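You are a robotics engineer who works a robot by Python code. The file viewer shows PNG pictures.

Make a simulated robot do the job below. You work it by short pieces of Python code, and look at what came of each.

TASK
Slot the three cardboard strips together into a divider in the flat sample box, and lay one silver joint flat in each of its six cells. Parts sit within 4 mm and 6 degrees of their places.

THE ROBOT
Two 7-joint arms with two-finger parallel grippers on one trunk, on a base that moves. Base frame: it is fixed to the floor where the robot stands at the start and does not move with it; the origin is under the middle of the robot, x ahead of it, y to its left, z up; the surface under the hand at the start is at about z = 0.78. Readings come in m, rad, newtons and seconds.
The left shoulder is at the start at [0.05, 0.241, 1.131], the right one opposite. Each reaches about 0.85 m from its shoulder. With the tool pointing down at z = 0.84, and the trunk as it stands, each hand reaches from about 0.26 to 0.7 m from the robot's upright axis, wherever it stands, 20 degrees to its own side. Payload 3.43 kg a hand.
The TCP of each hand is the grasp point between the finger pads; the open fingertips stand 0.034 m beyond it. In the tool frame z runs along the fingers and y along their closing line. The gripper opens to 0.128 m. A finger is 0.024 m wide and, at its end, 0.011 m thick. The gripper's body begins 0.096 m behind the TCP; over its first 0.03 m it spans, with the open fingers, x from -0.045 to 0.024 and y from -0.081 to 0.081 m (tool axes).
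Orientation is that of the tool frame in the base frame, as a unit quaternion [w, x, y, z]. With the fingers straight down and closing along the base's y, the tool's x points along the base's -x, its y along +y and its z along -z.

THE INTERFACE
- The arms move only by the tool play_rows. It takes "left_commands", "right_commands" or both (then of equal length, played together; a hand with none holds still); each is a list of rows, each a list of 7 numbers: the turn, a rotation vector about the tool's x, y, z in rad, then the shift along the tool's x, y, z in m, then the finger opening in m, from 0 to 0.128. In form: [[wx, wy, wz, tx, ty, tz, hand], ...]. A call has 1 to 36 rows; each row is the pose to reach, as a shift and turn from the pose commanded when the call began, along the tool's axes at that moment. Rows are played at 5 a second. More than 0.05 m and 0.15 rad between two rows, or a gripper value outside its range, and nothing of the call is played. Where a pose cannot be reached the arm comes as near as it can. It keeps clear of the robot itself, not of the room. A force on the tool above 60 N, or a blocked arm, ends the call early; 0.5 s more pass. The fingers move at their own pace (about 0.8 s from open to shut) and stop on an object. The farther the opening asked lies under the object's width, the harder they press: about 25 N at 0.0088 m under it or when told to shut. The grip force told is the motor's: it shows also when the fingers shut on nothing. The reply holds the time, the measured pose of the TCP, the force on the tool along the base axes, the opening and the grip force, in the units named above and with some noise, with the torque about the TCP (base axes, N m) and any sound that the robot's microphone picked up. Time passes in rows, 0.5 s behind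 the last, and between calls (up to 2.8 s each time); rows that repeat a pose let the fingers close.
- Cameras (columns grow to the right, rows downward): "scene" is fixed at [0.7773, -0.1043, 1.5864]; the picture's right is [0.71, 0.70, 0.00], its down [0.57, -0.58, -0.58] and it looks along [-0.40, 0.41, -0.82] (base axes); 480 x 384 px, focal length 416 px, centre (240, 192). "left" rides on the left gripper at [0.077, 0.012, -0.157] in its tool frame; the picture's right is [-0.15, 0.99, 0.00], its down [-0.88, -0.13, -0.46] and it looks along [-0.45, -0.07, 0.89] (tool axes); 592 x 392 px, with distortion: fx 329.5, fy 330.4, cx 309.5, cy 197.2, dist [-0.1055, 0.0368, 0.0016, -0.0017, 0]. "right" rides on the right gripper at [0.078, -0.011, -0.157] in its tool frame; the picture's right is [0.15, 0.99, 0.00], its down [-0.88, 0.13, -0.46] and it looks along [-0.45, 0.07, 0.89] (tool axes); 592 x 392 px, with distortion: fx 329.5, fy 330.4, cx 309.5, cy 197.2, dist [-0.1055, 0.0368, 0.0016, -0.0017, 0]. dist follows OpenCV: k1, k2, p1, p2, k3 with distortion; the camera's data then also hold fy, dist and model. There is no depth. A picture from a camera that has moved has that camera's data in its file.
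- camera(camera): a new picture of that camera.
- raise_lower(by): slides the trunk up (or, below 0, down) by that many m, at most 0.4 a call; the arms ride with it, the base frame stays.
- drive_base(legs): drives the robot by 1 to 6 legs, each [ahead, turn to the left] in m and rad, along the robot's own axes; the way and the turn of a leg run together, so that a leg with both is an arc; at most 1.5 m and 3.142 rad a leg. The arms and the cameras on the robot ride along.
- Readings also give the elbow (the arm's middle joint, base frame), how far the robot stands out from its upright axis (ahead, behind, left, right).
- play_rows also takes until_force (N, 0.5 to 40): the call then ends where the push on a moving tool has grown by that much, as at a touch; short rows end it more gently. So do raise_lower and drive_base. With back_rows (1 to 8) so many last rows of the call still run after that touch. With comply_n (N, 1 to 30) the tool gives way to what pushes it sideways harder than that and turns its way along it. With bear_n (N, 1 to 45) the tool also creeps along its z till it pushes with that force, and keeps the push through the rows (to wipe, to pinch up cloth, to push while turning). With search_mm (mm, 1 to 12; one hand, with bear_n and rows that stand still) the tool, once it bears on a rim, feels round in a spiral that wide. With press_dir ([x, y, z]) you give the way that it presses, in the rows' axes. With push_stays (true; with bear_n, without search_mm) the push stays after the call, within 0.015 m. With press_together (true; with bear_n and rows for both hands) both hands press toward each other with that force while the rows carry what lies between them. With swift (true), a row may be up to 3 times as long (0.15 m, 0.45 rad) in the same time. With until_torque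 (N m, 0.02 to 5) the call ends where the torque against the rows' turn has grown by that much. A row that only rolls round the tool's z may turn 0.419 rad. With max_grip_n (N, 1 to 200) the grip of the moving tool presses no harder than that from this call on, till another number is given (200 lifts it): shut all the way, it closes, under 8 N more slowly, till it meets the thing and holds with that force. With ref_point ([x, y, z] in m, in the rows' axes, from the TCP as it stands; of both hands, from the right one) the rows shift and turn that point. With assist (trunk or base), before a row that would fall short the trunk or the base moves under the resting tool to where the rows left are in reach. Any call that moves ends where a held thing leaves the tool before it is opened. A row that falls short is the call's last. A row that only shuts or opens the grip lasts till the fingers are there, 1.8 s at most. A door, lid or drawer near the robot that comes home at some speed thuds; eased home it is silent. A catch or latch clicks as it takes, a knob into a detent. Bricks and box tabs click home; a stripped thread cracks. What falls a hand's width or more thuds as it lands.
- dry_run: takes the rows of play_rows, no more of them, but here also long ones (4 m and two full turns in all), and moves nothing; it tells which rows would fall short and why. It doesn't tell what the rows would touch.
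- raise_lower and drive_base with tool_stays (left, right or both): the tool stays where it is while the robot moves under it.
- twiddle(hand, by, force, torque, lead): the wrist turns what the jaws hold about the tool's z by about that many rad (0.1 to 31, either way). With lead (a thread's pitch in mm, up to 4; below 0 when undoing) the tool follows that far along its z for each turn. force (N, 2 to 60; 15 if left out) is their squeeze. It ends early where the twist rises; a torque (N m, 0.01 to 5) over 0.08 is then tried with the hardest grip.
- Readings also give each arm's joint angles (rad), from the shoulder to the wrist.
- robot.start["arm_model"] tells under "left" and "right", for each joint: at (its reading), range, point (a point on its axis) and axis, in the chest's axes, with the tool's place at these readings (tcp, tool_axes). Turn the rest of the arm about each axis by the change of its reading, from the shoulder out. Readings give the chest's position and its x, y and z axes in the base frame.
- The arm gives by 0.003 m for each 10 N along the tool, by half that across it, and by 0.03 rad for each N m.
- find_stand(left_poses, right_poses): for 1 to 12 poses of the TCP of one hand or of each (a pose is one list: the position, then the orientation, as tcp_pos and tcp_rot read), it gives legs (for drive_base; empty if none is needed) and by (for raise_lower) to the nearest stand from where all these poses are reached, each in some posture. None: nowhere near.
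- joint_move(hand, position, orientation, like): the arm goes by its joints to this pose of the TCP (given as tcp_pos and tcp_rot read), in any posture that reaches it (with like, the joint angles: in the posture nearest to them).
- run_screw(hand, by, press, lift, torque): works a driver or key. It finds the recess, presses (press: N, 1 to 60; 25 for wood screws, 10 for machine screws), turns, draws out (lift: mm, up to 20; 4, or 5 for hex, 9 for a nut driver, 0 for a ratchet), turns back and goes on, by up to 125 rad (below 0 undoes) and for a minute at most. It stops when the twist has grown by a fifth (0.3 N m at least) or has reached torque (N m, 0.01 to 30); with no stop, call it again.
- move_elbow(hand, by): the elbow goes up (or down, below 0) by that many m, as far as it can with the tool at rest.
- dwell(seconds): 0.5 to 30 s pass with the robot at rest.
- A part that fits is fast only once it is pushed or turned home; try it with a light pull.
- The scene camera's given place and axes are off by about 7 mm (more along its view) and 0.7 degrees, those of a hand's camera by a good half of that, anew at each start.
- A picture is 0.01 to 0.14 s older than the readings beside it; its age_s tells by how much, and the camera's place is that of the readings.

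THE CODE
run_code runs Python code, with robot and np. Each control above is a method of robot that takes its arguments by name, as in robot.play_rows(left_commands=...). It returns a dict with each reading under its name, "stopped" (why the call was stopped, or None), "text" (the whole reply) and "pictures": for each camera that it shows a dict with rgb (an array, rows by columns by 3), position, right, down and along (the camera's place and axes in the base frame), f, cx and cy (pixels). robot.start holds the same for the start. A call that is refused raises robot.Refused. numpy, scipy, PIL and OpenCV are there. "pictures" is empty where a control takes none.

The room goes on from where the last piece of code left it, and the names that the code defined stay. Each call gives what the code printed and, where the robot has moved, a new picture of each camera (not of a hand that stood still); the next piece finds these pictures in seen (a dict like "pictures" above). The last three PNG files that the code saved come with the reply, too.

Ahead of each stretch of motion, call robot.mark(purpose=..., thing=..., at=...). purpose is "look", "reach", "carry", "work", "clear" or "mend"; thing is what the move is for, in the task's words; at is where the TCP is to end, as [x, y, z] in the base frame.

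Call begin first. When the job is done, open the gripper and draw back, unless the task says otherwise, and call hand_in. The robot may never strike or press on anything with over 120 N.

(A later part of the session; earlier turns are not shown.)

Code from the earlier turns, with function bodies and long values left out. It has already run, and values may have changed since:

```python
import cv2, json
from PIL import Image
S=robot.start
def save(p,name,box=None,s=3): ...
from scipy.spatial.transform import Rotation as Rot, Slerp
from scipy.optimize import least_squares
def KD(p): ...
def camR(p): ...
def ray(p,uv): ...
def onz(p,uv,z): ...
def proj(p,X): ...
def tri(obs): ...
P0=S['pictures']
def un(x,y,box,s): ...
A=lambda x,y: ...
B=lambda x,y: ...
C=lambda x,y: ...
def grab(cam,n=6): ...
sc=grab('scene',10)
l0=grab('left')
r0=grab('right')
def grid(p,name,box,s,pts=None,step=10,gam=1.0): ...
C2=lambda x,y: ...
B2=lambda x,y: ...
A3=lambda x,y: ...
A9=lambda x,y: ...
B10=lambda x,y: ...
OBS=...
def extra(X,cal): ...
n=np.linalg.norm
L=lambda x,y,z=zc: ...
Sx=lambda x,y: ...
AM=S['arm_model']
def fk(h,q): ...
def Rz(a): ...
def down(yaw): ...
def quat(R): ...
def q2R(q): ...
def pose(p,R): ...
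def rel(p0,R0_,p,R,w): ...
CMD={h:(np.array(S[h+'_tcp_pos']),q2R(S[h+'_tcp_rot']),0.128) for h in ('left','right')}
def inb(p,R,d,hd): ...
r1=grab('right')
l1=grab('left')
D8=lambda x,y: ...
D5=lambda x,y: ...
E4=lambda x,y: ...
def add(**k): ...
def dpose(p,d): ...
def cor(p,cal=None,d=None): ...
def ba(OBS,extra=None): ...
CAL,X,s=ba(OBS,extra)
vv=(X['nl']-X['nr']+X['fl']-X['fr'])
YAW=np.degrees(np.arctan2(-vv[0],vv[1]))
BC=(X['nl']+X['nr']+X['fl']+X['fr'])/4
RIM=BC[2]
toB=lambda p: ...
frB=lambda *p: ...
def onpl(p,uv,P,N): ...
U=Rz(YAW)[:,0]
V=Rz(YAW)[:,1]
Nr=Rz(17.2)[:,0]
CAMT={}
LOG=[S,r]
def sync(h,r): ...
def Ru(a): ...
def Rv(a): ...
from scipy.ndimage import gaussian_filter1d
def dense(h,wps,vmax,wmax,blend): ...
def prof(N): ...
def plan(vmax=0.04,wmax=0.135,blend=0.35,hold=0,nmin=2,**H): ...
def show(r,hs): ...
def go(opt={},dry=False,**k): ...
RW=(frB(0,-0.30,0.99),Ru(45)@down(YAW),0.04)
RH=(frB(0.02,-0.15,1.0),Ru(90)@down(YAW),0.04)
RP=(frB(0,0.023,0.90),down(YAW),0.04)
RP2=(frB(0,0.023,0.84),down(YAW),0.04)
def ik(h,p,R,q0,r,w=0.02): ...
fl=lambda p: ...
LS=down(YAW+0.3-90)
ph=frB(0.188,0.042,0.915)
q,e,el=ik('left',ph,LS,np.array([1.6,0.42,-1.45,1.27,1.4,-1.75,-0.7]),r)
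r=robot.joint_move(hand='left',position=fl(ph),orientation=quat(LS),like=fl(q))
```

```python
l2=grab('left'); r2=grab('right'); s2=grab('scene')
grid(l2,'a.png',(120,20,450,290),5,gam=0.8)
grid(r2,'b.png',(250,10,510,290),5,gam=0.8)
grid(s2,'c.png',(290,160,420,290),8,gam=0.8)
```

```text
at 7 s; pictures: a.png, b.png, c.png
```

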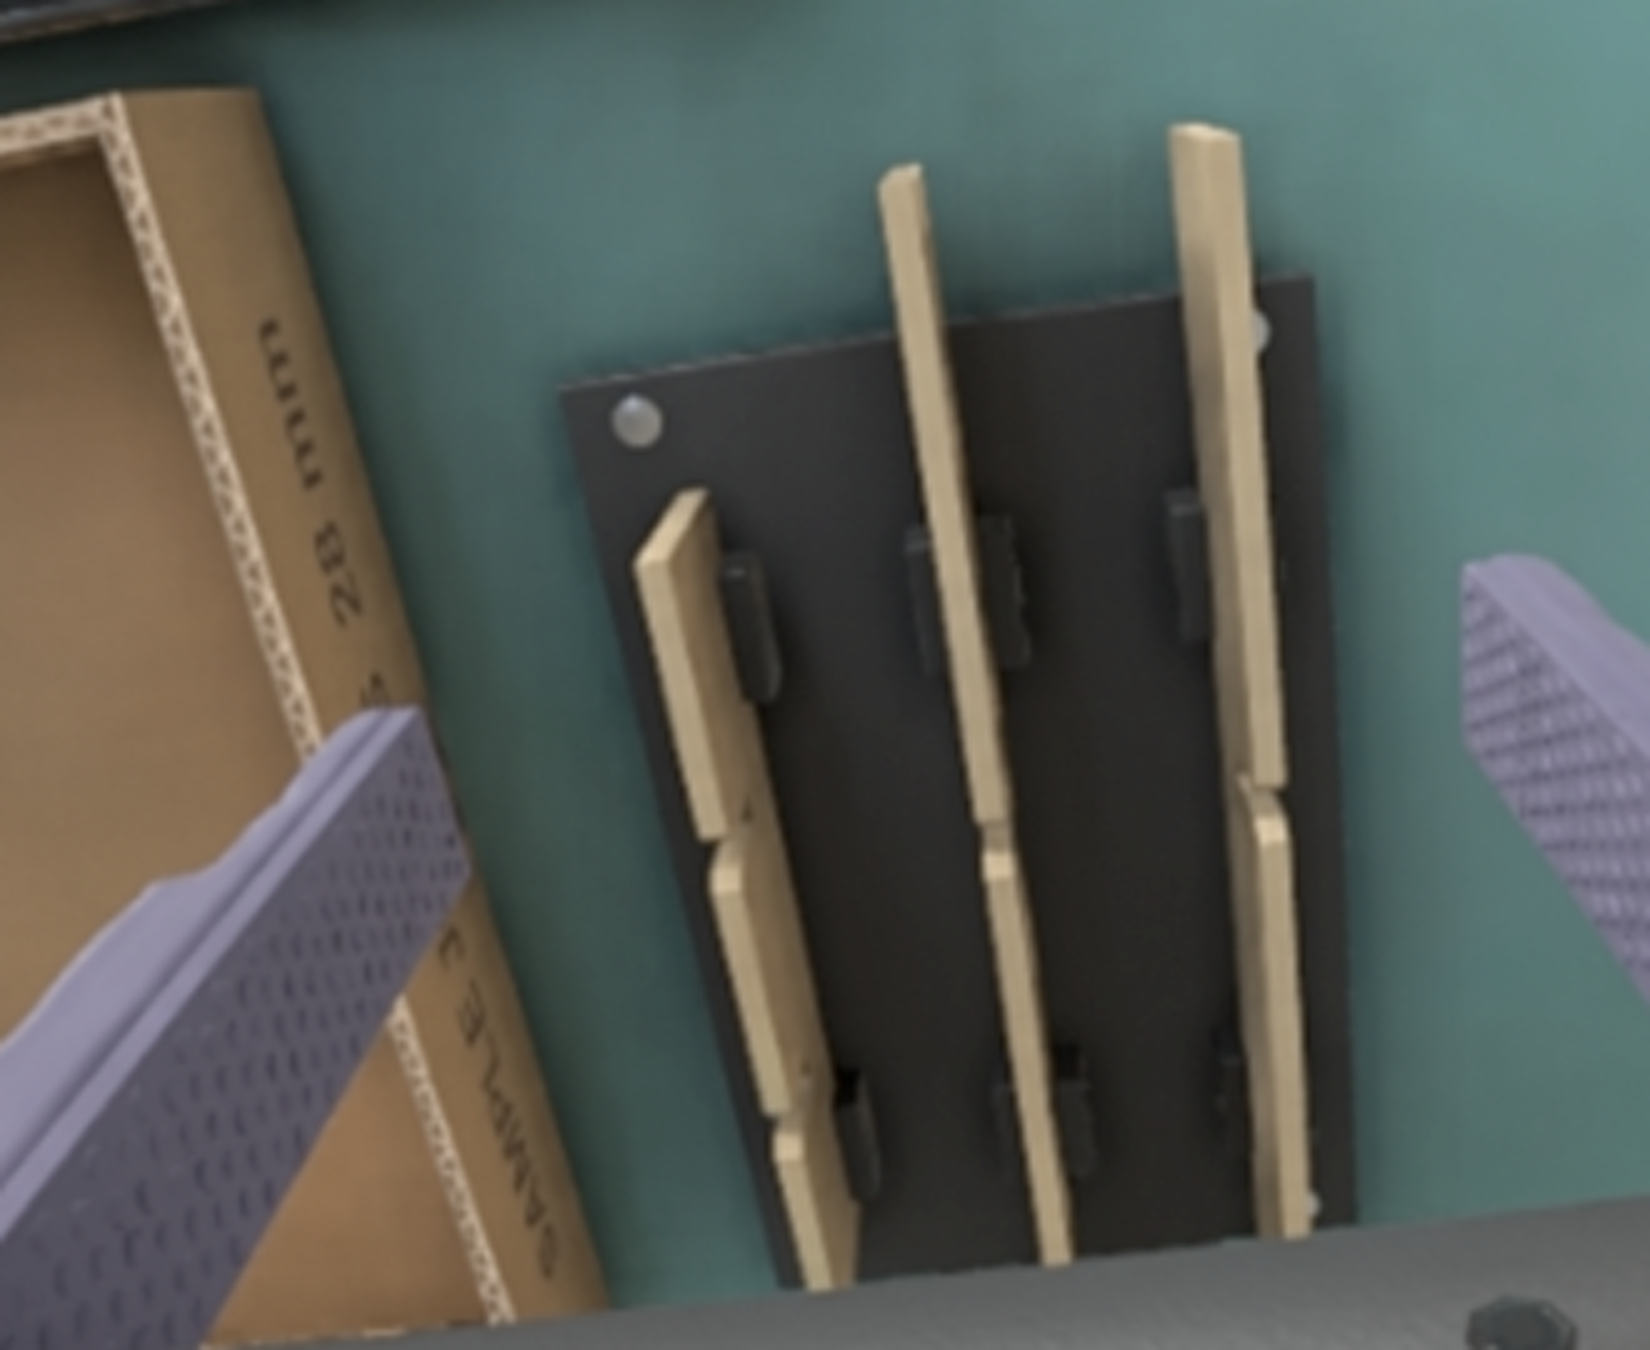

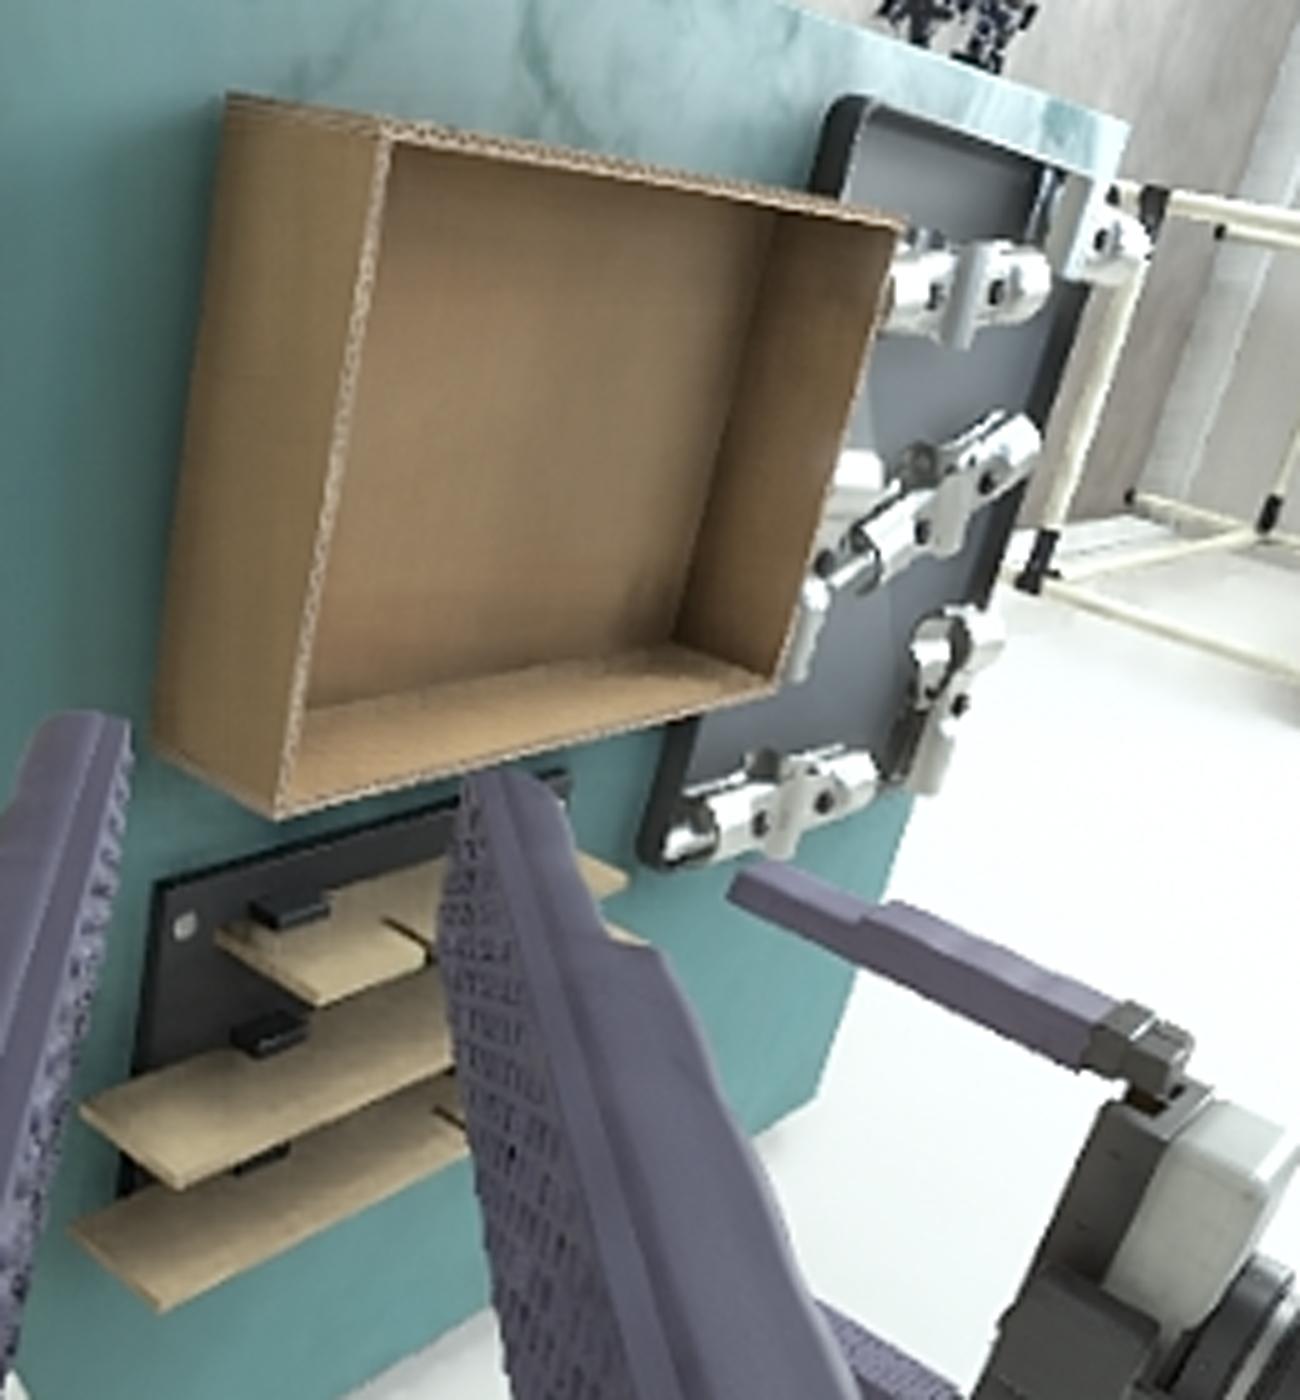

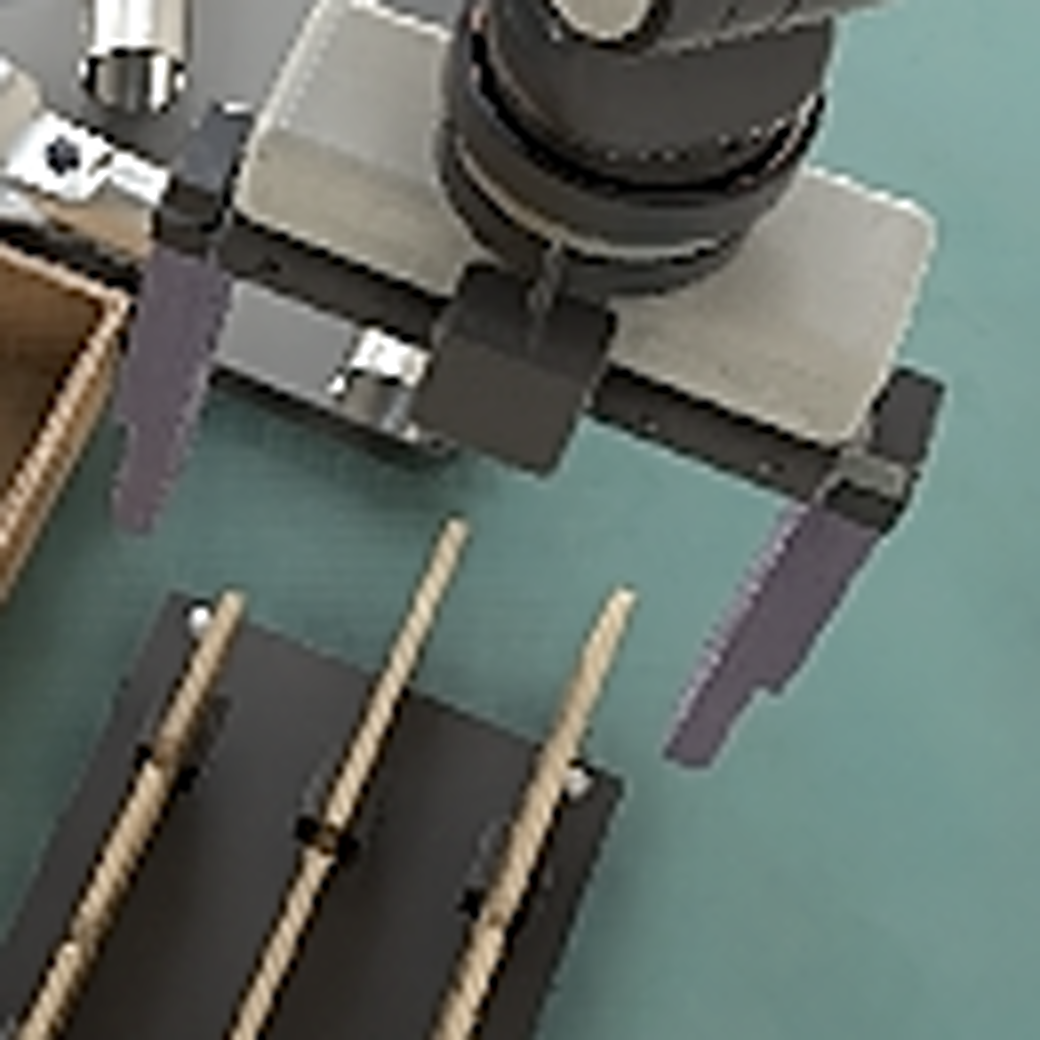

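```python
F5=lambda x,y:(l2,un(x,y,(120,20),5)); G5=lambda x,y:(r2,un(x,y,(250,10),5))
add(fl=[F5(117,93),G5(776,693)],fr=[G5(274,822)],nr=[G5(381,121)],nl=[G5(908,220)],nr_bot=[G5(226,91)],screw2=[F5(637,421)],screw=[G5(184,925)],s_r=[G5(322,1006)],m_r=[G5(180,1190)],f_r=[G5(163,1312)],
    f_l=[F5(1240,133)],b4=[G5(998,291)],b5=[G5(1104,239)],b7=[G5(989,481)],b8=[G5(824,800)],b9=[G5(958,703)],
    s_l=[F5(665,560),A9(500,176),G5(629,882)],m_l=[F5(910,177),A9(751,95)],fl_bot=[F5(260,88),E4(623,752)])
for k,t in (('left',[.077,.012,-.157]),('right',[.078,-.011,-.157])): CAMT[k]=(np.array(t),CAMT[k][1])
def toolcam(h,cal=None):
    t,R=CAMT[h]; p=dict(P0[h]); p['cam']=h; p['position']=t; p['right'],p['down'],p['along']=R.T; p.pop('d',None); return cor(p,cal)
grid(r0,'a.png',(170,130,450,220),5)
FT={'left':[F5(*q)[1] for q in [(418,707),(472,862),(1463,566),(1464,745)]],'right':[(203.6,146.3),(203.6,177.5),un(369,378,(320,80),4),un(330,503,(320,80),4)]}
CAL,X,s=ba(OBS,extra); print(CAL,s.cost)
for h in FT: print(h,[onz(toolcam(h),q,0.034) for q in FT[h]])
for k,v in X.items(): print(k,toB(v),[np.round(proj(cor(p),v)[0]-uv,1).tolist() for p,uv in OBS[k]])
print([p['d'] for p in (l0,l1,l2,r0,r1,r2)])
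```

```text
{'scene': array([-0.0027,  0.0005,  0.0031, -0.0015,  0.0064,  0.0092]), 'left': array([ 0.0002,  0.0036,  0.0017, -0.0037, -0.0074, -0.0012]), 'right': array([0.0002, 0.0012, 0.0027, 0.0125, 0.0081, 0.0029])} 97.3185277445056
left [array([ 0.0106, -0.0667,  0.034 ]), array([-0.0113, -0.0659,  0.034 ]), array([0.0099, 0.0628, 0.034 ]), array([-0.0134,  0.0626,  0.034 ])]
right [array([ 0.0076, -0.0632,  0.034 ]), array([-0.0128, -0.0629,  0.034 ]), array([0.0083, 0.0661, 0.034 ]), array([-0.0141,  0.0659,  0.034 ])]
nr [-0.0823 -0.13    0.831 ] [[-0.6, 0.3], [0.0, -0.2], [-0.1, 0.2], [0.1, 0.3], [0.3, 0.1]]
nl [-0.0822  0.132   0.8311] [[0.2, -0.5], [0.4, -0.1], [-0.4, 0.1], [0.0, -0.1], [-0.1, -0.0], [-1.0, 1.3]]
fl [0.0843 0.13   0.8322] [[0.0, -0.4], [-0.0, -0.2], [-0.3, -0.2], [0.3, -0.5], [0.2, 0.0], [0.3, 0.0], [-0.3, 1.5]]
fr [ 0.0831 -0.1306  0.8316] [[0.4, 0.6], [0.2, 0.3], [-0.1, -0.2], [-0.0, -0.5]]
b1 [-0.063   0.2164  0.8129] [[0.0, -0.1], [-0.2, 0.3], [0.2, 0.0], [-0.3, -0.2], [0.1, -0.3]]
b2 [0.0388 0.187  0.8125] [[-0.1, -0.2], [-0.3, -0.0], [0.0, 0.0], [0.1, -0.0], [0.1, 0.1]]
b3 [0.139  0.2238 0.8124] [[-0.1, 0.2], [-0.1, 0.2], [0.3, -0.2], [0.2, 0.1], [-0.3, 0.0]]
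b4 [-0.068   0.2732  0.8123] [[0.3, 0.2], [0.1, -0.1], [-0.2, 0.2], [0.4, -0.8]]
b5 [-0.0963  0.3704  0.8125] [[-0.1, -0.1], [0.1, 0.3], [0.0, -0.1], [-0.1, -0.5]]
b6 [0.0299 0.2707 0.8127] [[-0.1, 0.0], [0.3, -0.1], [-0.4, 0.0], [-0.1, -0.1]]
b7 [0.0103 0.3249 0.8123] [[-0.1, 0.3], [0.1, 0.1], [-0.0, 0.1], [0.4, -0.9]]
b8 [0.1431 0.2813 0.8123] [[0.4, -0.1], [0.0, -0.1], [-0.3, 0.4], [-0.2, -0.0], [7.9, -6.3]]
b9 [0.1222 0.3796 0.8121] [[0.2, -0.0], [-0.0, 0.1], [-0.1, 0.2], [1.1, -0.7]]
s_r [ 0.1451 -0.1024  0.8341] [[0.1, -0.6], [-0.1, 0.1], [0.2, -0.3], [-0.1, 0.1], [-0.5, 0.2]]
m_r [ 0.1898 -0.1488  0.8339] [[-0.2, -0.4], [0.2, 0.2], [-0.1, -0.2], [0.1, 0.4], [-0.3, -0.1]]
screw [ 0.1359 -0.1154  0.7904] [[0.0, 0.5], [0.0, 0.4], [0.0, -0.1], [-0.1, -0.5], [0.5, 0.1]]
screw2 [0.1358 0.0676 0.7905] [[0.5, 0.8], [-0.1, -0.2], [-0.1, -0.1]]
nr_bot [-0.0836 -0.1295  0.7805] [[0.1, 0.1], [-0.3, -0.9], [0.2, 0.2]]
f_r [ 0.2341 -0.1479  0.8334] [[0.2, 0.1], [-0.3, -0.1], [-0.2, 0.2]]
f_l [0.2345 0.1011 0.8332] [[-0.3, 0.2], [-0.2, -0.0], [-0.0, -0.1]]
s_l [0.1451 0.0542 0.8341] [[-0.1, -0.0], [-0.1, -0.2], [-0.4, 2.2]]
m_l [0.1896 0.1016 0.8327] [[0.0, -0.0], [-0.1, -0.0]]
fl_bot [0.0837 0.1295 0.781 ] [[-0.1, 0.2], [0.7, 0.1]]
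[array([-0.0001,  0.002 ,  0.    ,  0.0004,  0.0003, -0.0001]), array([ 0.0004, -0.0003,  0.0002, -0.0003, -0.0005, -0.0001]), array([-0.0003, -0.0001, -0.0002, -0.0001,  0.0002,  0.0001]), array([ 0.0003, -0.0001,  0.0003, -0.0002, -0.0012, -0.0005]), array([-0.0003, -0.    , -0.0012, -0.0004,  0.0003, -0.0001]), array([ 0.0001, -0.0001,  0.0003,  0.0008,  0.0003,  0.0019])]
at 7 s; pictures: a.png
```

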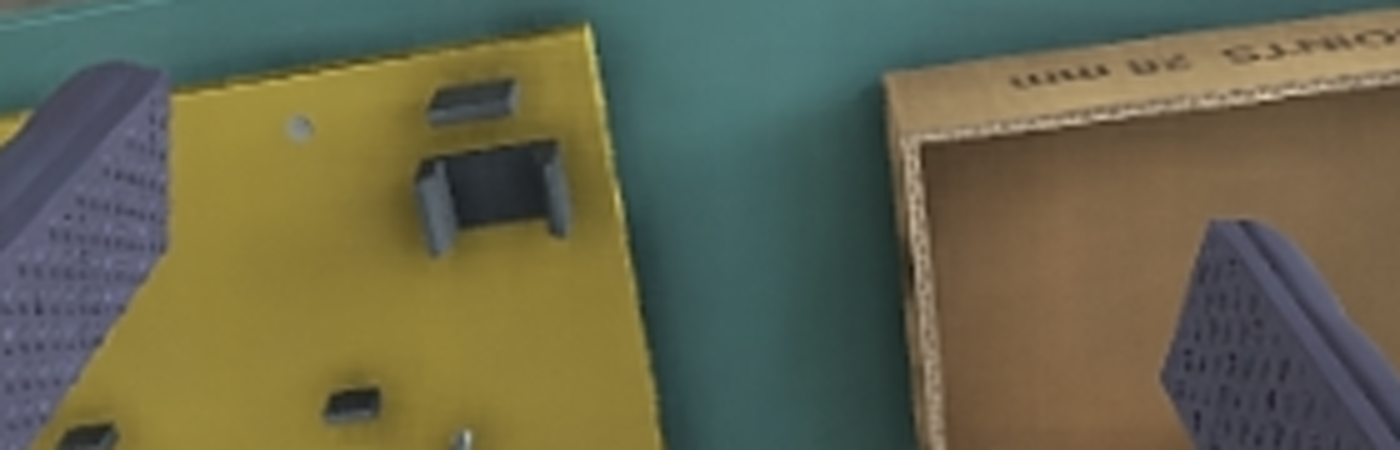

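```python
bx=(220,85,400,235)
a=np.concatenate([sc['rgb'][bx[1]:bx[3],bx[0]:bx[2]],s2['rgb'][bx[1]:bx[3],bx[0]:bx[2]]],1)
save(a,'a.png',None,5)
rA=LOG[2]['pictures']['right']
bx=(360,10,500,220)
a=np.concatenate([rA['rgb'][bx[1]:bx[3],bx[0]:bx[2]],r2['rgb'][bx[1]:bx[3],bx[0]:bx[2]]],1)
save(a,'b.png',None,6)
print(LOG[3]['text'])
```

```text
Traceback (most recent call last):
  File "code14", line 4, in <module>
    rA=LOG[2]['pictures']['right']
       ~~~~~~~~~~~~~~~~~~^^^^^^^^^
KeyError: 'right'
at 7 s; pictures: a.png
```

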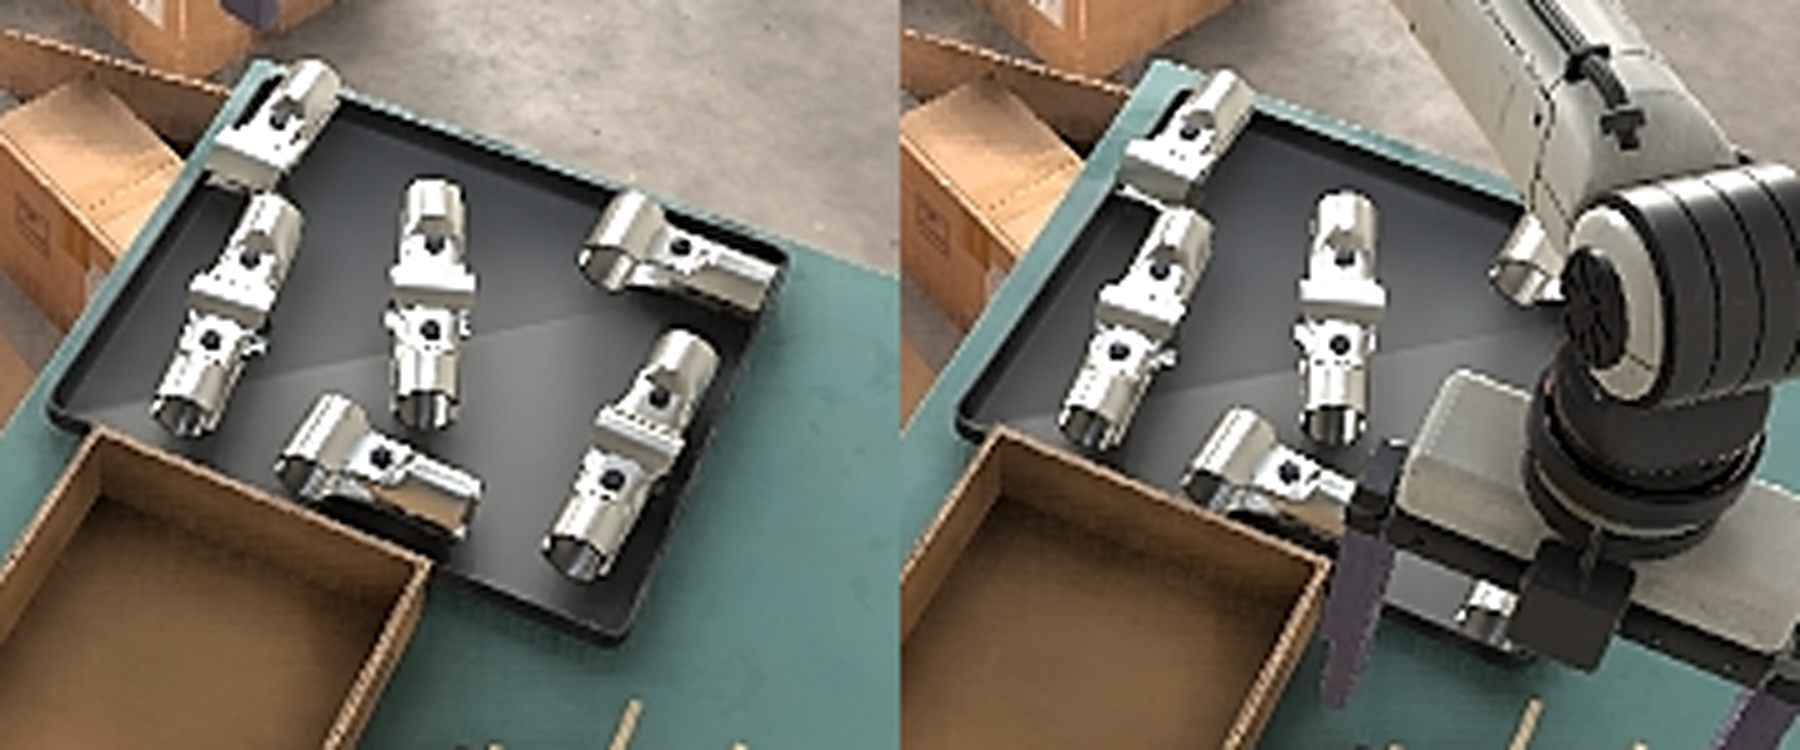

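```python
for k in ['b4','b5','b7','b8','b9']: OBS[k]=[o for o in OBS[k] if o[0] is not r2]
FT['right']=[un(*q,(170,130),5) for q in [(168,72),(170,245),(1212,221),(1162,378)]]
def extra(X,cal):
    zb=np.array([X['b%d'%i][2] for i in range(1,10)]); zr=np.array([X[k][2] for k in ['nr','nl','fl','fr']]); zs=np.array([X[k][2] for k in ['s_r','s_l','m_r','m_l','f_r','f_l']])
    o=[]
    for h in FT:
        tc=toolcam(h,cal); P=np.array([onz(tc,q,0.034) for q in FT[h]])
        o+=[P[:,0].mean()/.0007,P[:,1].mean()/.0003,(P[2:,1].mean()-P[:2,1].mean()-0.128)/.0007,(P[2:,0].mean()-P[:2,0].mean())/.0005]
    return np.r_[(zb-zb.mean())/.0005,(zr-zr.mean())/.0003,(zs-zs.mean())/.0003,(X['screw'][2]-X['screw2'][2])/.0005,o]
CAL,X,s=ba(OBS,extra); print(CAL,s.cost)
for h in FT: print(h,[onz(toolcam(h),q,0.034) for q in FT[h]])
for k,v in X.items():
    if k[0]!='b': print(k,toB(v),[np.round(proj(cor(p),v)[0]-uv,1).tolist() for p,uv in OBS[k]])
print([p['d'] for p in (l0,l1,l2,r0,r1,r2)])
zs=X['m_l'][2]
for q in [(894,180),(987,820),(998,880),(1053,1260),(1223,135),(1272,785),(1298,1232),(651,563),(818,1285)]: print(q,toB(onz(cor(l2),F5(*q)[1],zs)))
print('thick',n(onz(cor(l2),F5(1257,785)[1],zs)-onz(cor(l2),F5(1286,782)[1],zs)),'inner corner',toB(onz(cor(l2),F5(97,135)[1],X['fl'][2])))
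```

```text
{'scene': array([-0.0002,  0.0008, -0.0002, -0.0032,  0.0037,  0.0036]), 'left': array([ 0.0014,  0.0022,  0.0018, -0.003 , -0.0049, -0.0072]), 'right': array([-0.0004, -0.0032,  0.0031,  0.0021,  0.0065, -0.0009])} 37.23117064334822
left [array([ 0.0116, -0.0647,  0.034 ]), array([-0.0103, -0.0638,  0.034 ]), array([0.0117, 0.0642, 0.034 ]), array([-0.0115,  0.0641,  0.034 ])]
right [array([ 0.011 , -0.0642,  0.034 ]), array([-0.0116, -0.0637,  0.034 ]), array([0.0109, 0.0642, 0.034 ]), array([-0.0115,  0.0641,  0.034 ])]
nr [-0.0812 -0.1312  0.8289] [[-0.6, -0.0], [-0.1, 0.2], [-0.2, -0.2], [0.1, 0.5], [0.2, -0.1]]
nl [-0.0822  0.1312  0.8286] [[0.2, -0.4], [0.4, 0.2], [-0.5, 0.2], [0.1, 0.1], [-0.1, 0.0], [-0.0, -0.7]]
fl [0.0851 0.1305 0.8295] [[0.1, -0.2], [-0.2, -0.2], [-0.2, -0.3], [0.1, -0.4], [0.3, -0.0], [0.6, -0.0], [0.2, -0.0]]
fr [ 0.085  -0.131   0.8291] [[0.3, 0.5], [0.2, 0.1], [0.0, -0.1], [-0.2, -0.4]]
s_r [ 0.1476 -0.1025  0.8317] [[0.2, -0.5], [-0.2, -0.1], [0.2, -0.1], [-0.1, 0.0], [-0.5, 0.2]]
m_r [ 0.1929 -0.1489  0.8317] [[-0.2, -0.2], [0.2, -0.1], [-0.0, -0.1], [0.0, 0.4], [-0.3, 0.1]]
screw [ 0.1386 -0.1157  0.7879] [[0.1, 0.5], [-0.0, 0.2], [-0.0, -0.0], [-0.0, -0.5], [0.5, 0.0]]
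screw2 [0.1372 0.0681 0.7879] [[0.5, 0.9], [-0.1, -0.0], [-0.2, -0.1]]
nr_bot [-0.082  -0.131   0.7787] [[0.2, -0.1], [-0.4, -0.3], [0.1, 0.1]]
f_r [ 0.2374 -0.1481  0.8316] [[0.2, 0.1], [-0.3, 0.1], [-0.0, 0.1]]
f_l [0.2362 0.1025 0.8316] [[-0.3, 0.1], [-0.2, -0.1], [-0.0, -0.1]]
s_l [0.1467 0.0546 0.8316] [[-0.1, -0.1], [-0.1, 0.0], [-0.1, 1.2]]
m_l [0.1911 0.1026 0.8316] [[0.0, 0.0], [0.1, -0.2]]
fl_bot [0.0844 0.1301 0.7783] [[-0.1, 0.2], [0.8, 0.1]]
[array([-0.0003,  0.0007,  0.0002,  0.0003,  0.0003, -0.0002]), array([ 0.0002, -0.0007,  0.0003, -0.0007, -0.0003,  0.    ]), array([-0.    , -0.0001, -0.0004, -0.0001, -0.    ,  0.0001]), array([ 0.0004,  0.    ,  0.0002,  0.0002, -0.0003, -0.0003]), array([-0.0005,  0.0004, -0.0007, -0.    ,  0.0006,  0.0011]), array([ 0.0002, -0.0003,  0.0002,  0.0001, -0.    , -0.0004])]
(894, 180) [0.1889 0.1026 0.8316]
(987, 820) [0.1889 0.0056 0.8316]
(998, 880) [ 0.1893 -0.0053  0.8316]
(1053, 1260) [ 0.1895 -0.085   0.8316]
(1223, 135) [0.2339 0.1024 0.8316]
(1272, 785) [0.2346 0.0057 0.8316]
(1298, 1232) [ 0.2351 -0.0847  0.8316]
(651, 563) [0.1446 0.0544 0.8316]
(818, 1285) [ 0.1451 -0.0851  0.8316]
thick 0.004626271002955141 inner corner [0.08   0.1259 0.8295]
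at 7 s; pictures: none, as the robot has not moved
```

```python
def setw(h,w): CMD[h]=(CMD[h][0],CMD[h][1],w)
def grip(h,w,rows=1,**opt):
    r=robot.play_rows(**{h+'_commands':[[0,0,0,0,0,0,w]]*rows},**opt); LOG.append(r); setw(h,w); show(r,[h]); return r
LS=down(YAW+0.25-90)
setw('left',0.022)
r=go(left=[(frB(0.1883,0.042,0.843),LS,0.022)],vmax=0.006,opt=dict(until_force=8))
if not r['stopped']: r=grip('left',0.0)
```

```text
t 10.9 stopped None ["left joints allow a turn about the tool's z of: [2.269, -3.665]"]
left B [0.189  0.0417 0.8425] cmd [0.1883 0.042  0.843 ] rot err(B,deg) [-0.07  0.09  0.01] F [-0.3  0.1  0.4] M [ 0.01 -0.01  0.03] w 0.0217 0.0 q [1.41, 0.471, -1.471, 1.267, 1.428, -1.553, -0.735] chest [0.1474, 0.0179, 1.1324]
t 11.6 stopped None ['left_mean force: [0.59, 0.21, 0.06]', 'right_mean force: [0.02, 0.13, -0.26]', "left joints allow a turn about the tool's z of: [2.269, -3.665]"]
left B [0.189  0.042  0.8427] cmd [0.1883 0.042  0.843 ] rot err(B,deg) [-0.02 -0.16 -0.05] F [ 1.5 -0.8 -0.2] M [-0.01 -0.07  0.02] w 0.0036 25.4 q [1.41, 0.473, -1.471, 1.269, 1.426, -1.552, -0.733] chest [0.1476, 0.0179, 1.1324]
at 12 s; pictures: scene, left
```

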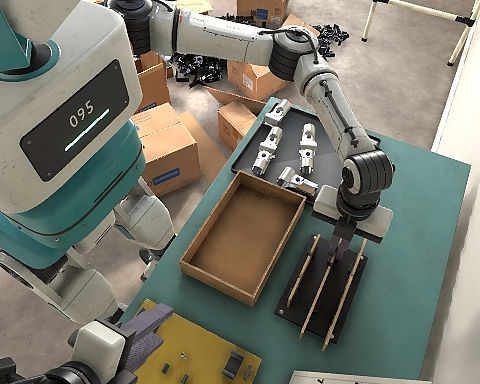

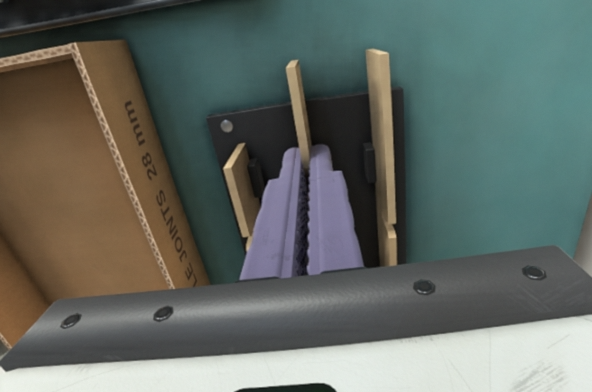

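```python
l3=grab('left')
LB=down(YAW+0.1-90)
robot.mark(purpose='carry',thing='first long cardboard strip',at=fl(frB(-0.0255,0.0644,0.839)))
r=go(left=[(frB(0.1883,0.042,0.915),LS,0),(frB(-0.0258,0.0644,0.915),LB,0),(frB(-0.0258,0.0644,0.890),LB,0)],vmax=0.028,blend=0.5)
l4=grab('left'); r4=grab('right'); s4=grab('scene')
save(np.concatenate([l3['rgb'][20:200,200:400],l4['rgb'][20:200,200:400]],1),'a.png',None,4)
grid(r4,'b.png',(270,10,470,190),7,gam=0.8)
grid(s4,'c.png',(170,140,320,315),7,gam=0.8)
```

```text
t 14.8 stopped None ["left joints allow a turn about the tool's z of: [2.793, -3.142]"]
left B [-0.0253  0.0627  0.8892] cmd [-0.0258  0.0644  0.89  ] rot err(B,deg) [0. 0. 0.] F [-0.3 -0.1 -0.7] M [ 0.03 -0.04 -0.04] w 0.0032 24.9 q [1.426, 0.876, -1.431, 2.25, 1.517, -1.651, -0.161] chest [0.1472, 0.0182, 1.1308]
at 15 s; pictures: scene, left, a.png, b.png, c.png
```

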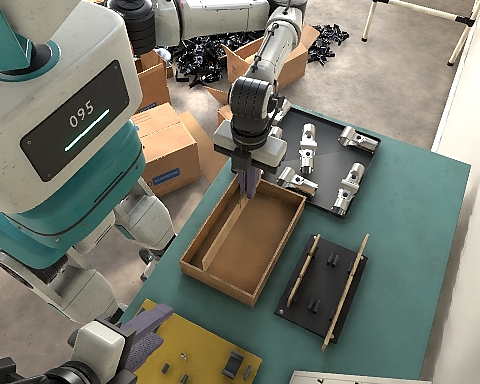

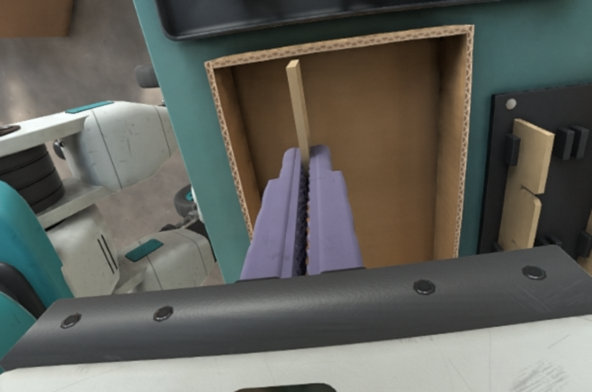

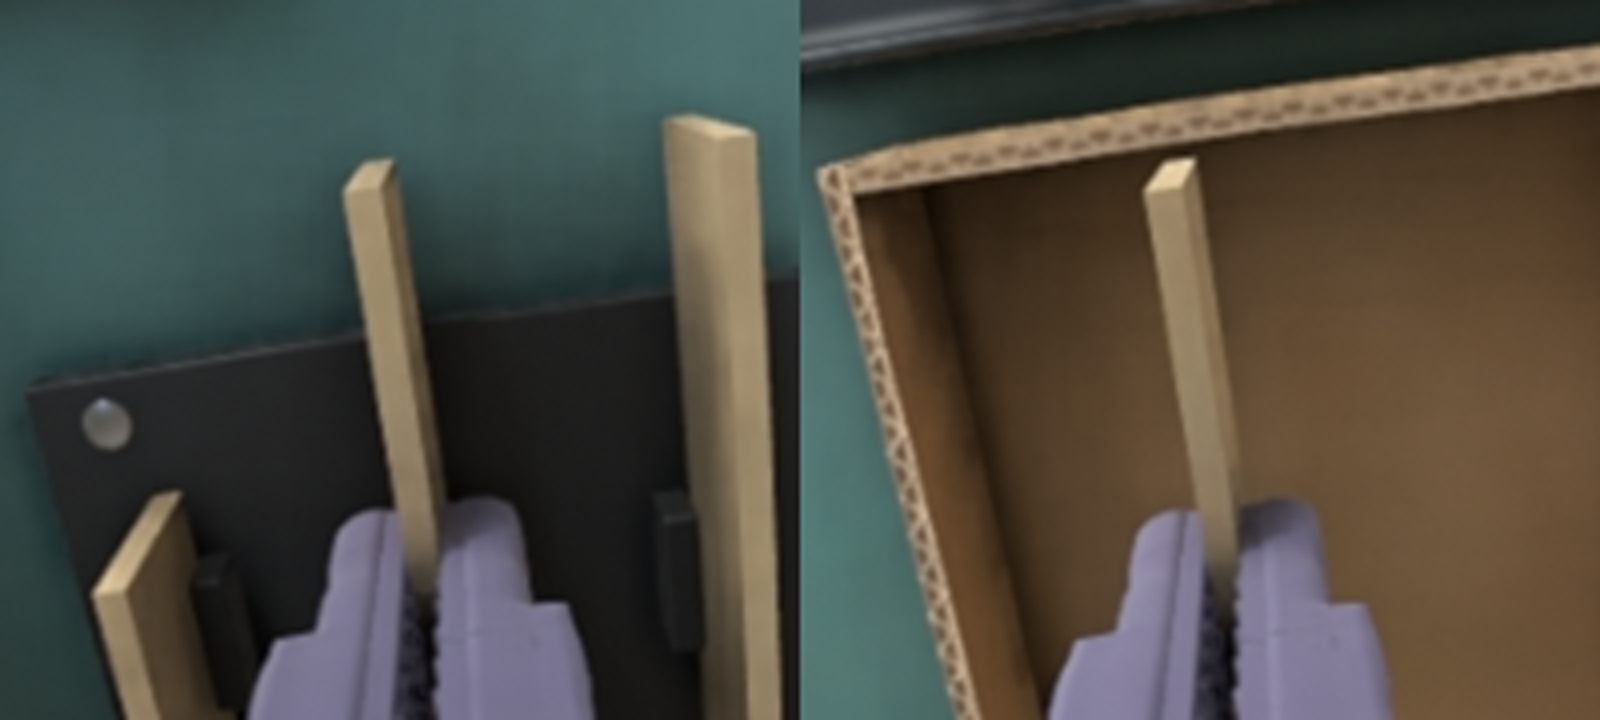

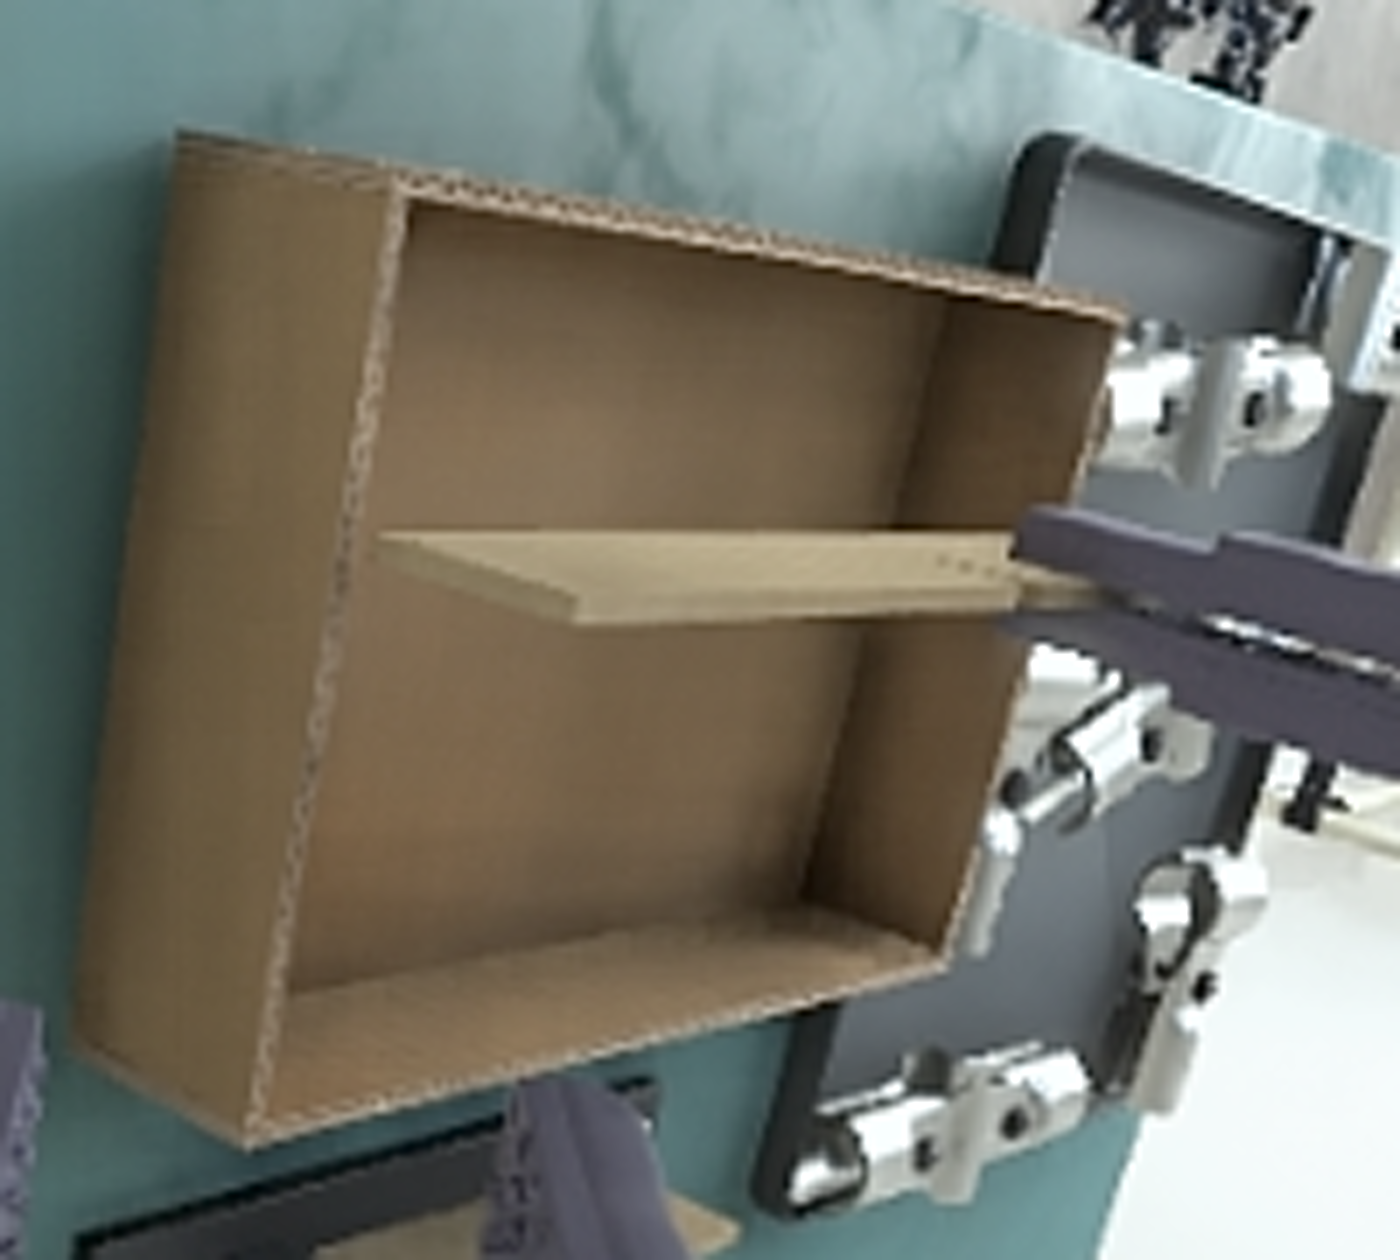

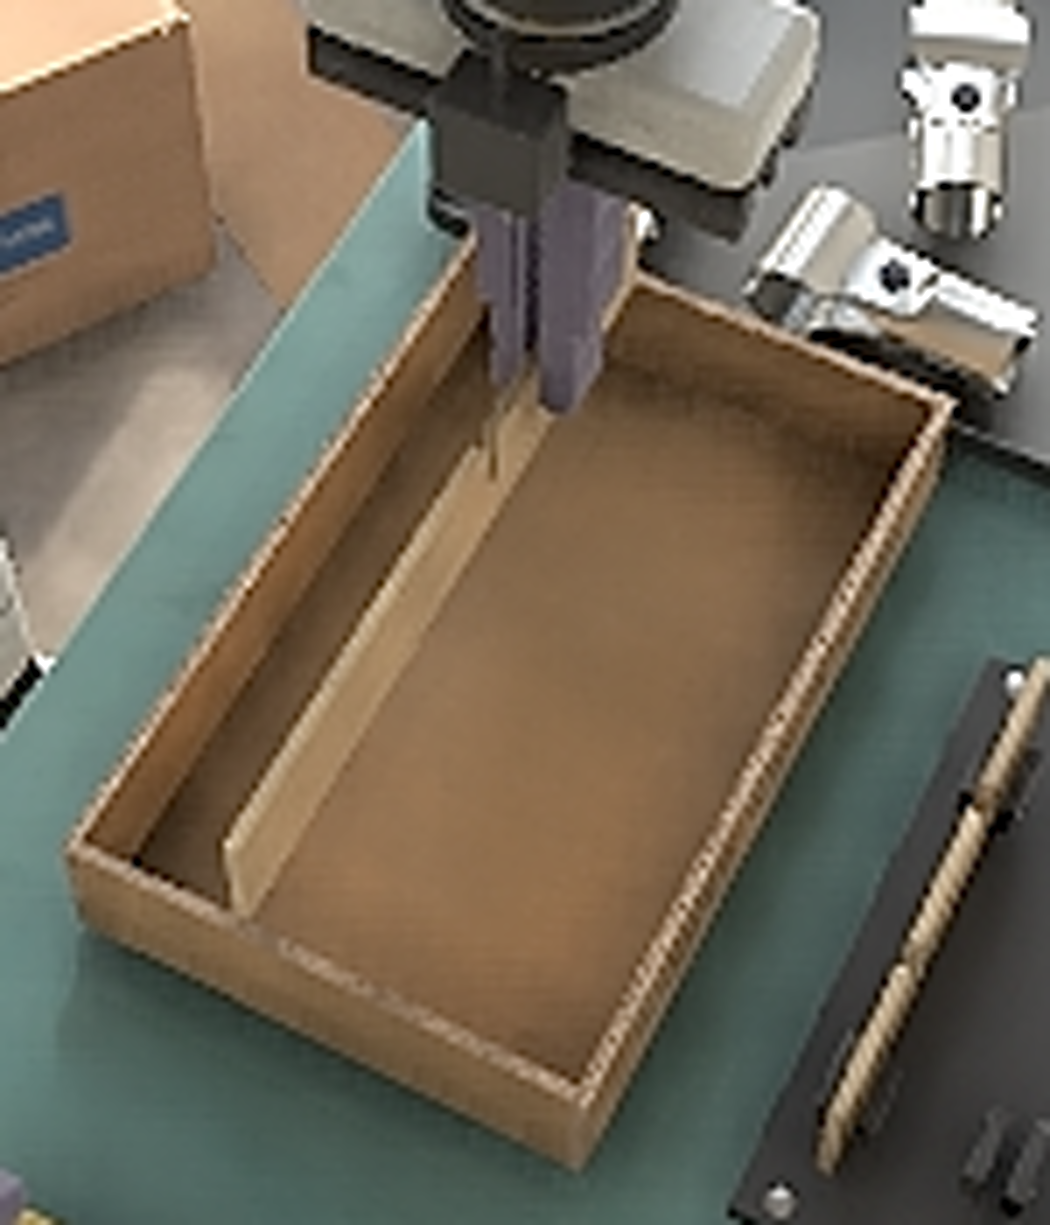

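```python
def ortho(p,z,ur,vr,res=0.0002,gam=0.8,tick=0.01):
    us=np.arange(ur[0],ur[1],res); vs=np.arange(vr[1],vr[0],-res); uu,vv=np.meshgrid(us,vs)
    Pw=BC+np.c_[uu.ravel(),vv.ravel(),np.full(uu.size,z)]@Rz(YAW).T
    q=cor(p); Xc=(Pw-q['position'])@camR(q); x=Xc[:,0]/Xc[:,2];y=Xc[:,1]/Xc[:,2]; K,D=KD(q); r2_=x*x+y*y; g=1+D[0]*r2_+D[1]*r2_**2
    mx=K[0,0]*(x*g+2*D[2]*x*y+D[3]*(r2_+2*x*x))+K[0,2]; my=K[1,1]*(y*g+D[2]*(r2_+2*y*y)+2*D[3]*x*y)+K[1,2]
    im=cv2.remap((255*(p['rgb']/255.)**gam).astype(np.uint8),mx.reshape(uu.shape).astype(np.float32),my.reshape(uu.shape).astype(np.float32),cv2.INTER_CUBIC)
    if tick:
        for u in np.arange(np.ceil(ur[0]/tick),ur[1]/tick)*tick:
            c=int(round((u-ur[0])/res)); cv2.line(im,(c,0),(c,10),(255,255,0),1); cv2.putText(im,'%d'%round(u*1000),(c-10,24),0,0.4,(255,255,0))
        for v in np.arange(np.ceil(vr[0]/tick),vr[1]/tick)*tick:
            c=int(round((vr[1]-v)/res)); cv2.line(im,(0,c),(10,c),(255,255,0),1); cv2.putText(im,'%d'%round(v*1000),(12,c+4),0,0.4,(255,255,0))
    return im
def edges(p,z,ur,vr,axis,k=4):
    im=ortho(p,z,ur,vr,0.0001,1,0).astype(float); pr=im.mean(0 if axis=='u' else 1)
    g=np.linalg.norm(gaussian_filter1d(pr,2,axis=0,order=1),axis=1); sg=gaussian_filter1d(pr.sum(1),2,order=1)
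    i=[j for j in range(1,len(g)-1) if g[j]>g[j-1] and g[j]>=g[j+1]]; i=sorted(sorted(i,key=lambda j:-g[j])[:k])
    return [(round((ur[0]+j*.0001 if axis=='u' else vr[1]-j*.0001)*1000,1),round(float(g[j]*np.sign(sg[j])),1)) for j in i]
RIM=0.829
Image.fromarray(ortho(l4,RIM,(-0.1,0.1),(0.05,0.15),0.00013)).save('a.png')
print('left wall',edges(l4,RIM,(-.05,-.032),(.12,.137),'v'),edges(l4,RIM,(-.02,0),(.12,.137),'v'),edges(l4,RIM,(.04,.07),(.12,.137),'v'))
print('strip end',edges(l4,0.8333,(-.0265,-.0245),(.115,.13),'v'))
print('near',edges(l4,RIM,(-.09,-.07),(.09,.12),'u'),edges(l4,RIM,(-.09,-.07),(.02,.04),'u'))
print('far',edges(l4,RIM,(.07,.095),(.09,.12),'u'),edges(l4,RIM,(.07,.095),(-.02,.0),'u'))
print('strip top',edges(l4,0.8782,(-.035,-.015),(.09,.12),'u'))
H7=lambda x,y:(r4,un(x,y,(270,10),7)); I7=lambda x,y:(s4,un(x,y,(170,140),7))
for o in ([H7(572,612),I7(229,848)],[H7(378,545),I7(241,915)],[H7(396,170),I7(65,852)],[H7(243,1150),I7(586,1112)]):
    Xp,e=tri([(cor(p),uv) for p,uv in o]); print(toB(Xp),e)
print('right wall r1',edges(r1,RIM,(-.06,0),(-.137,-.12),'v'),edges(r1,RIM,(0,.06),(-.137,-.12),'v'),'left',edges(r1,RIM,(-.06,0.06),(.12,.137),'v'))
```

```text
left wall [(132.3, 17.8), (129.7, -3.5), (127.7, 4.2), (126.4, -17.8)] [(132.3, 17.9), (129.7, -3.9), (127.7, 3.9), (126.5, -15.4)] [(132.1, 17.1), (129.5, -3.8), (127.7, 4.0), (126.4, -19.0)]
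strip end [(129.0, -5.3), (126.6, -15.3), (124.3, 28.3), (121.6, -6.6)]
near [(-82.7, 5.4), (-80.0, 5.6), (-78.5, -13.3), (-73.4, -1.1)] [(-83.2, 4.5), (-82.0, -2.1), (-80.3, 5.6), (-78.6, -11.1)]
far [(76.8, 2.6), (79.6, 2.5), (82.6, 6.5), (84.0, -15.9)] [(79.2, 2.4), (82.1, 4.7), (83.7, -12.3), (85.4, 1.1)]
strip top [(-28.0, 11.1), (-26.8, -0.6), (-23.5, -3.5), (-21.4, -7.4)]
[-0.0247 -0.1272  0.8761] [array([ 0.5, -0.5]), array([0.2, 0.3])]
[-0.025  -0.1268  0.8341] [array([-0.,  0.]), array([-0., -0.])]
[-0.0812 -0.1309  0.8286] [array([-0.3,  0.3]), array([-0.1, -0.2])]
[ 0.0848 -0.1316  0.8294] [array([-0.2,  0.2]), array([-0.1, -0.2])]
right wall r1 [(-125.8, 11.4), (-127.6, -5.8), (-129.4, 3.7), (-131.3, -11.6)] [(-126.0, 9.7), (-127.8, -5.3), (-129.3, 2.6), (-131.1, -9.2)] left [(134.8, 2.9), (132.8, -5.2), (130.6, 13.3), (126.1, -9.2)]
at 15 s; pictures: a.png
```

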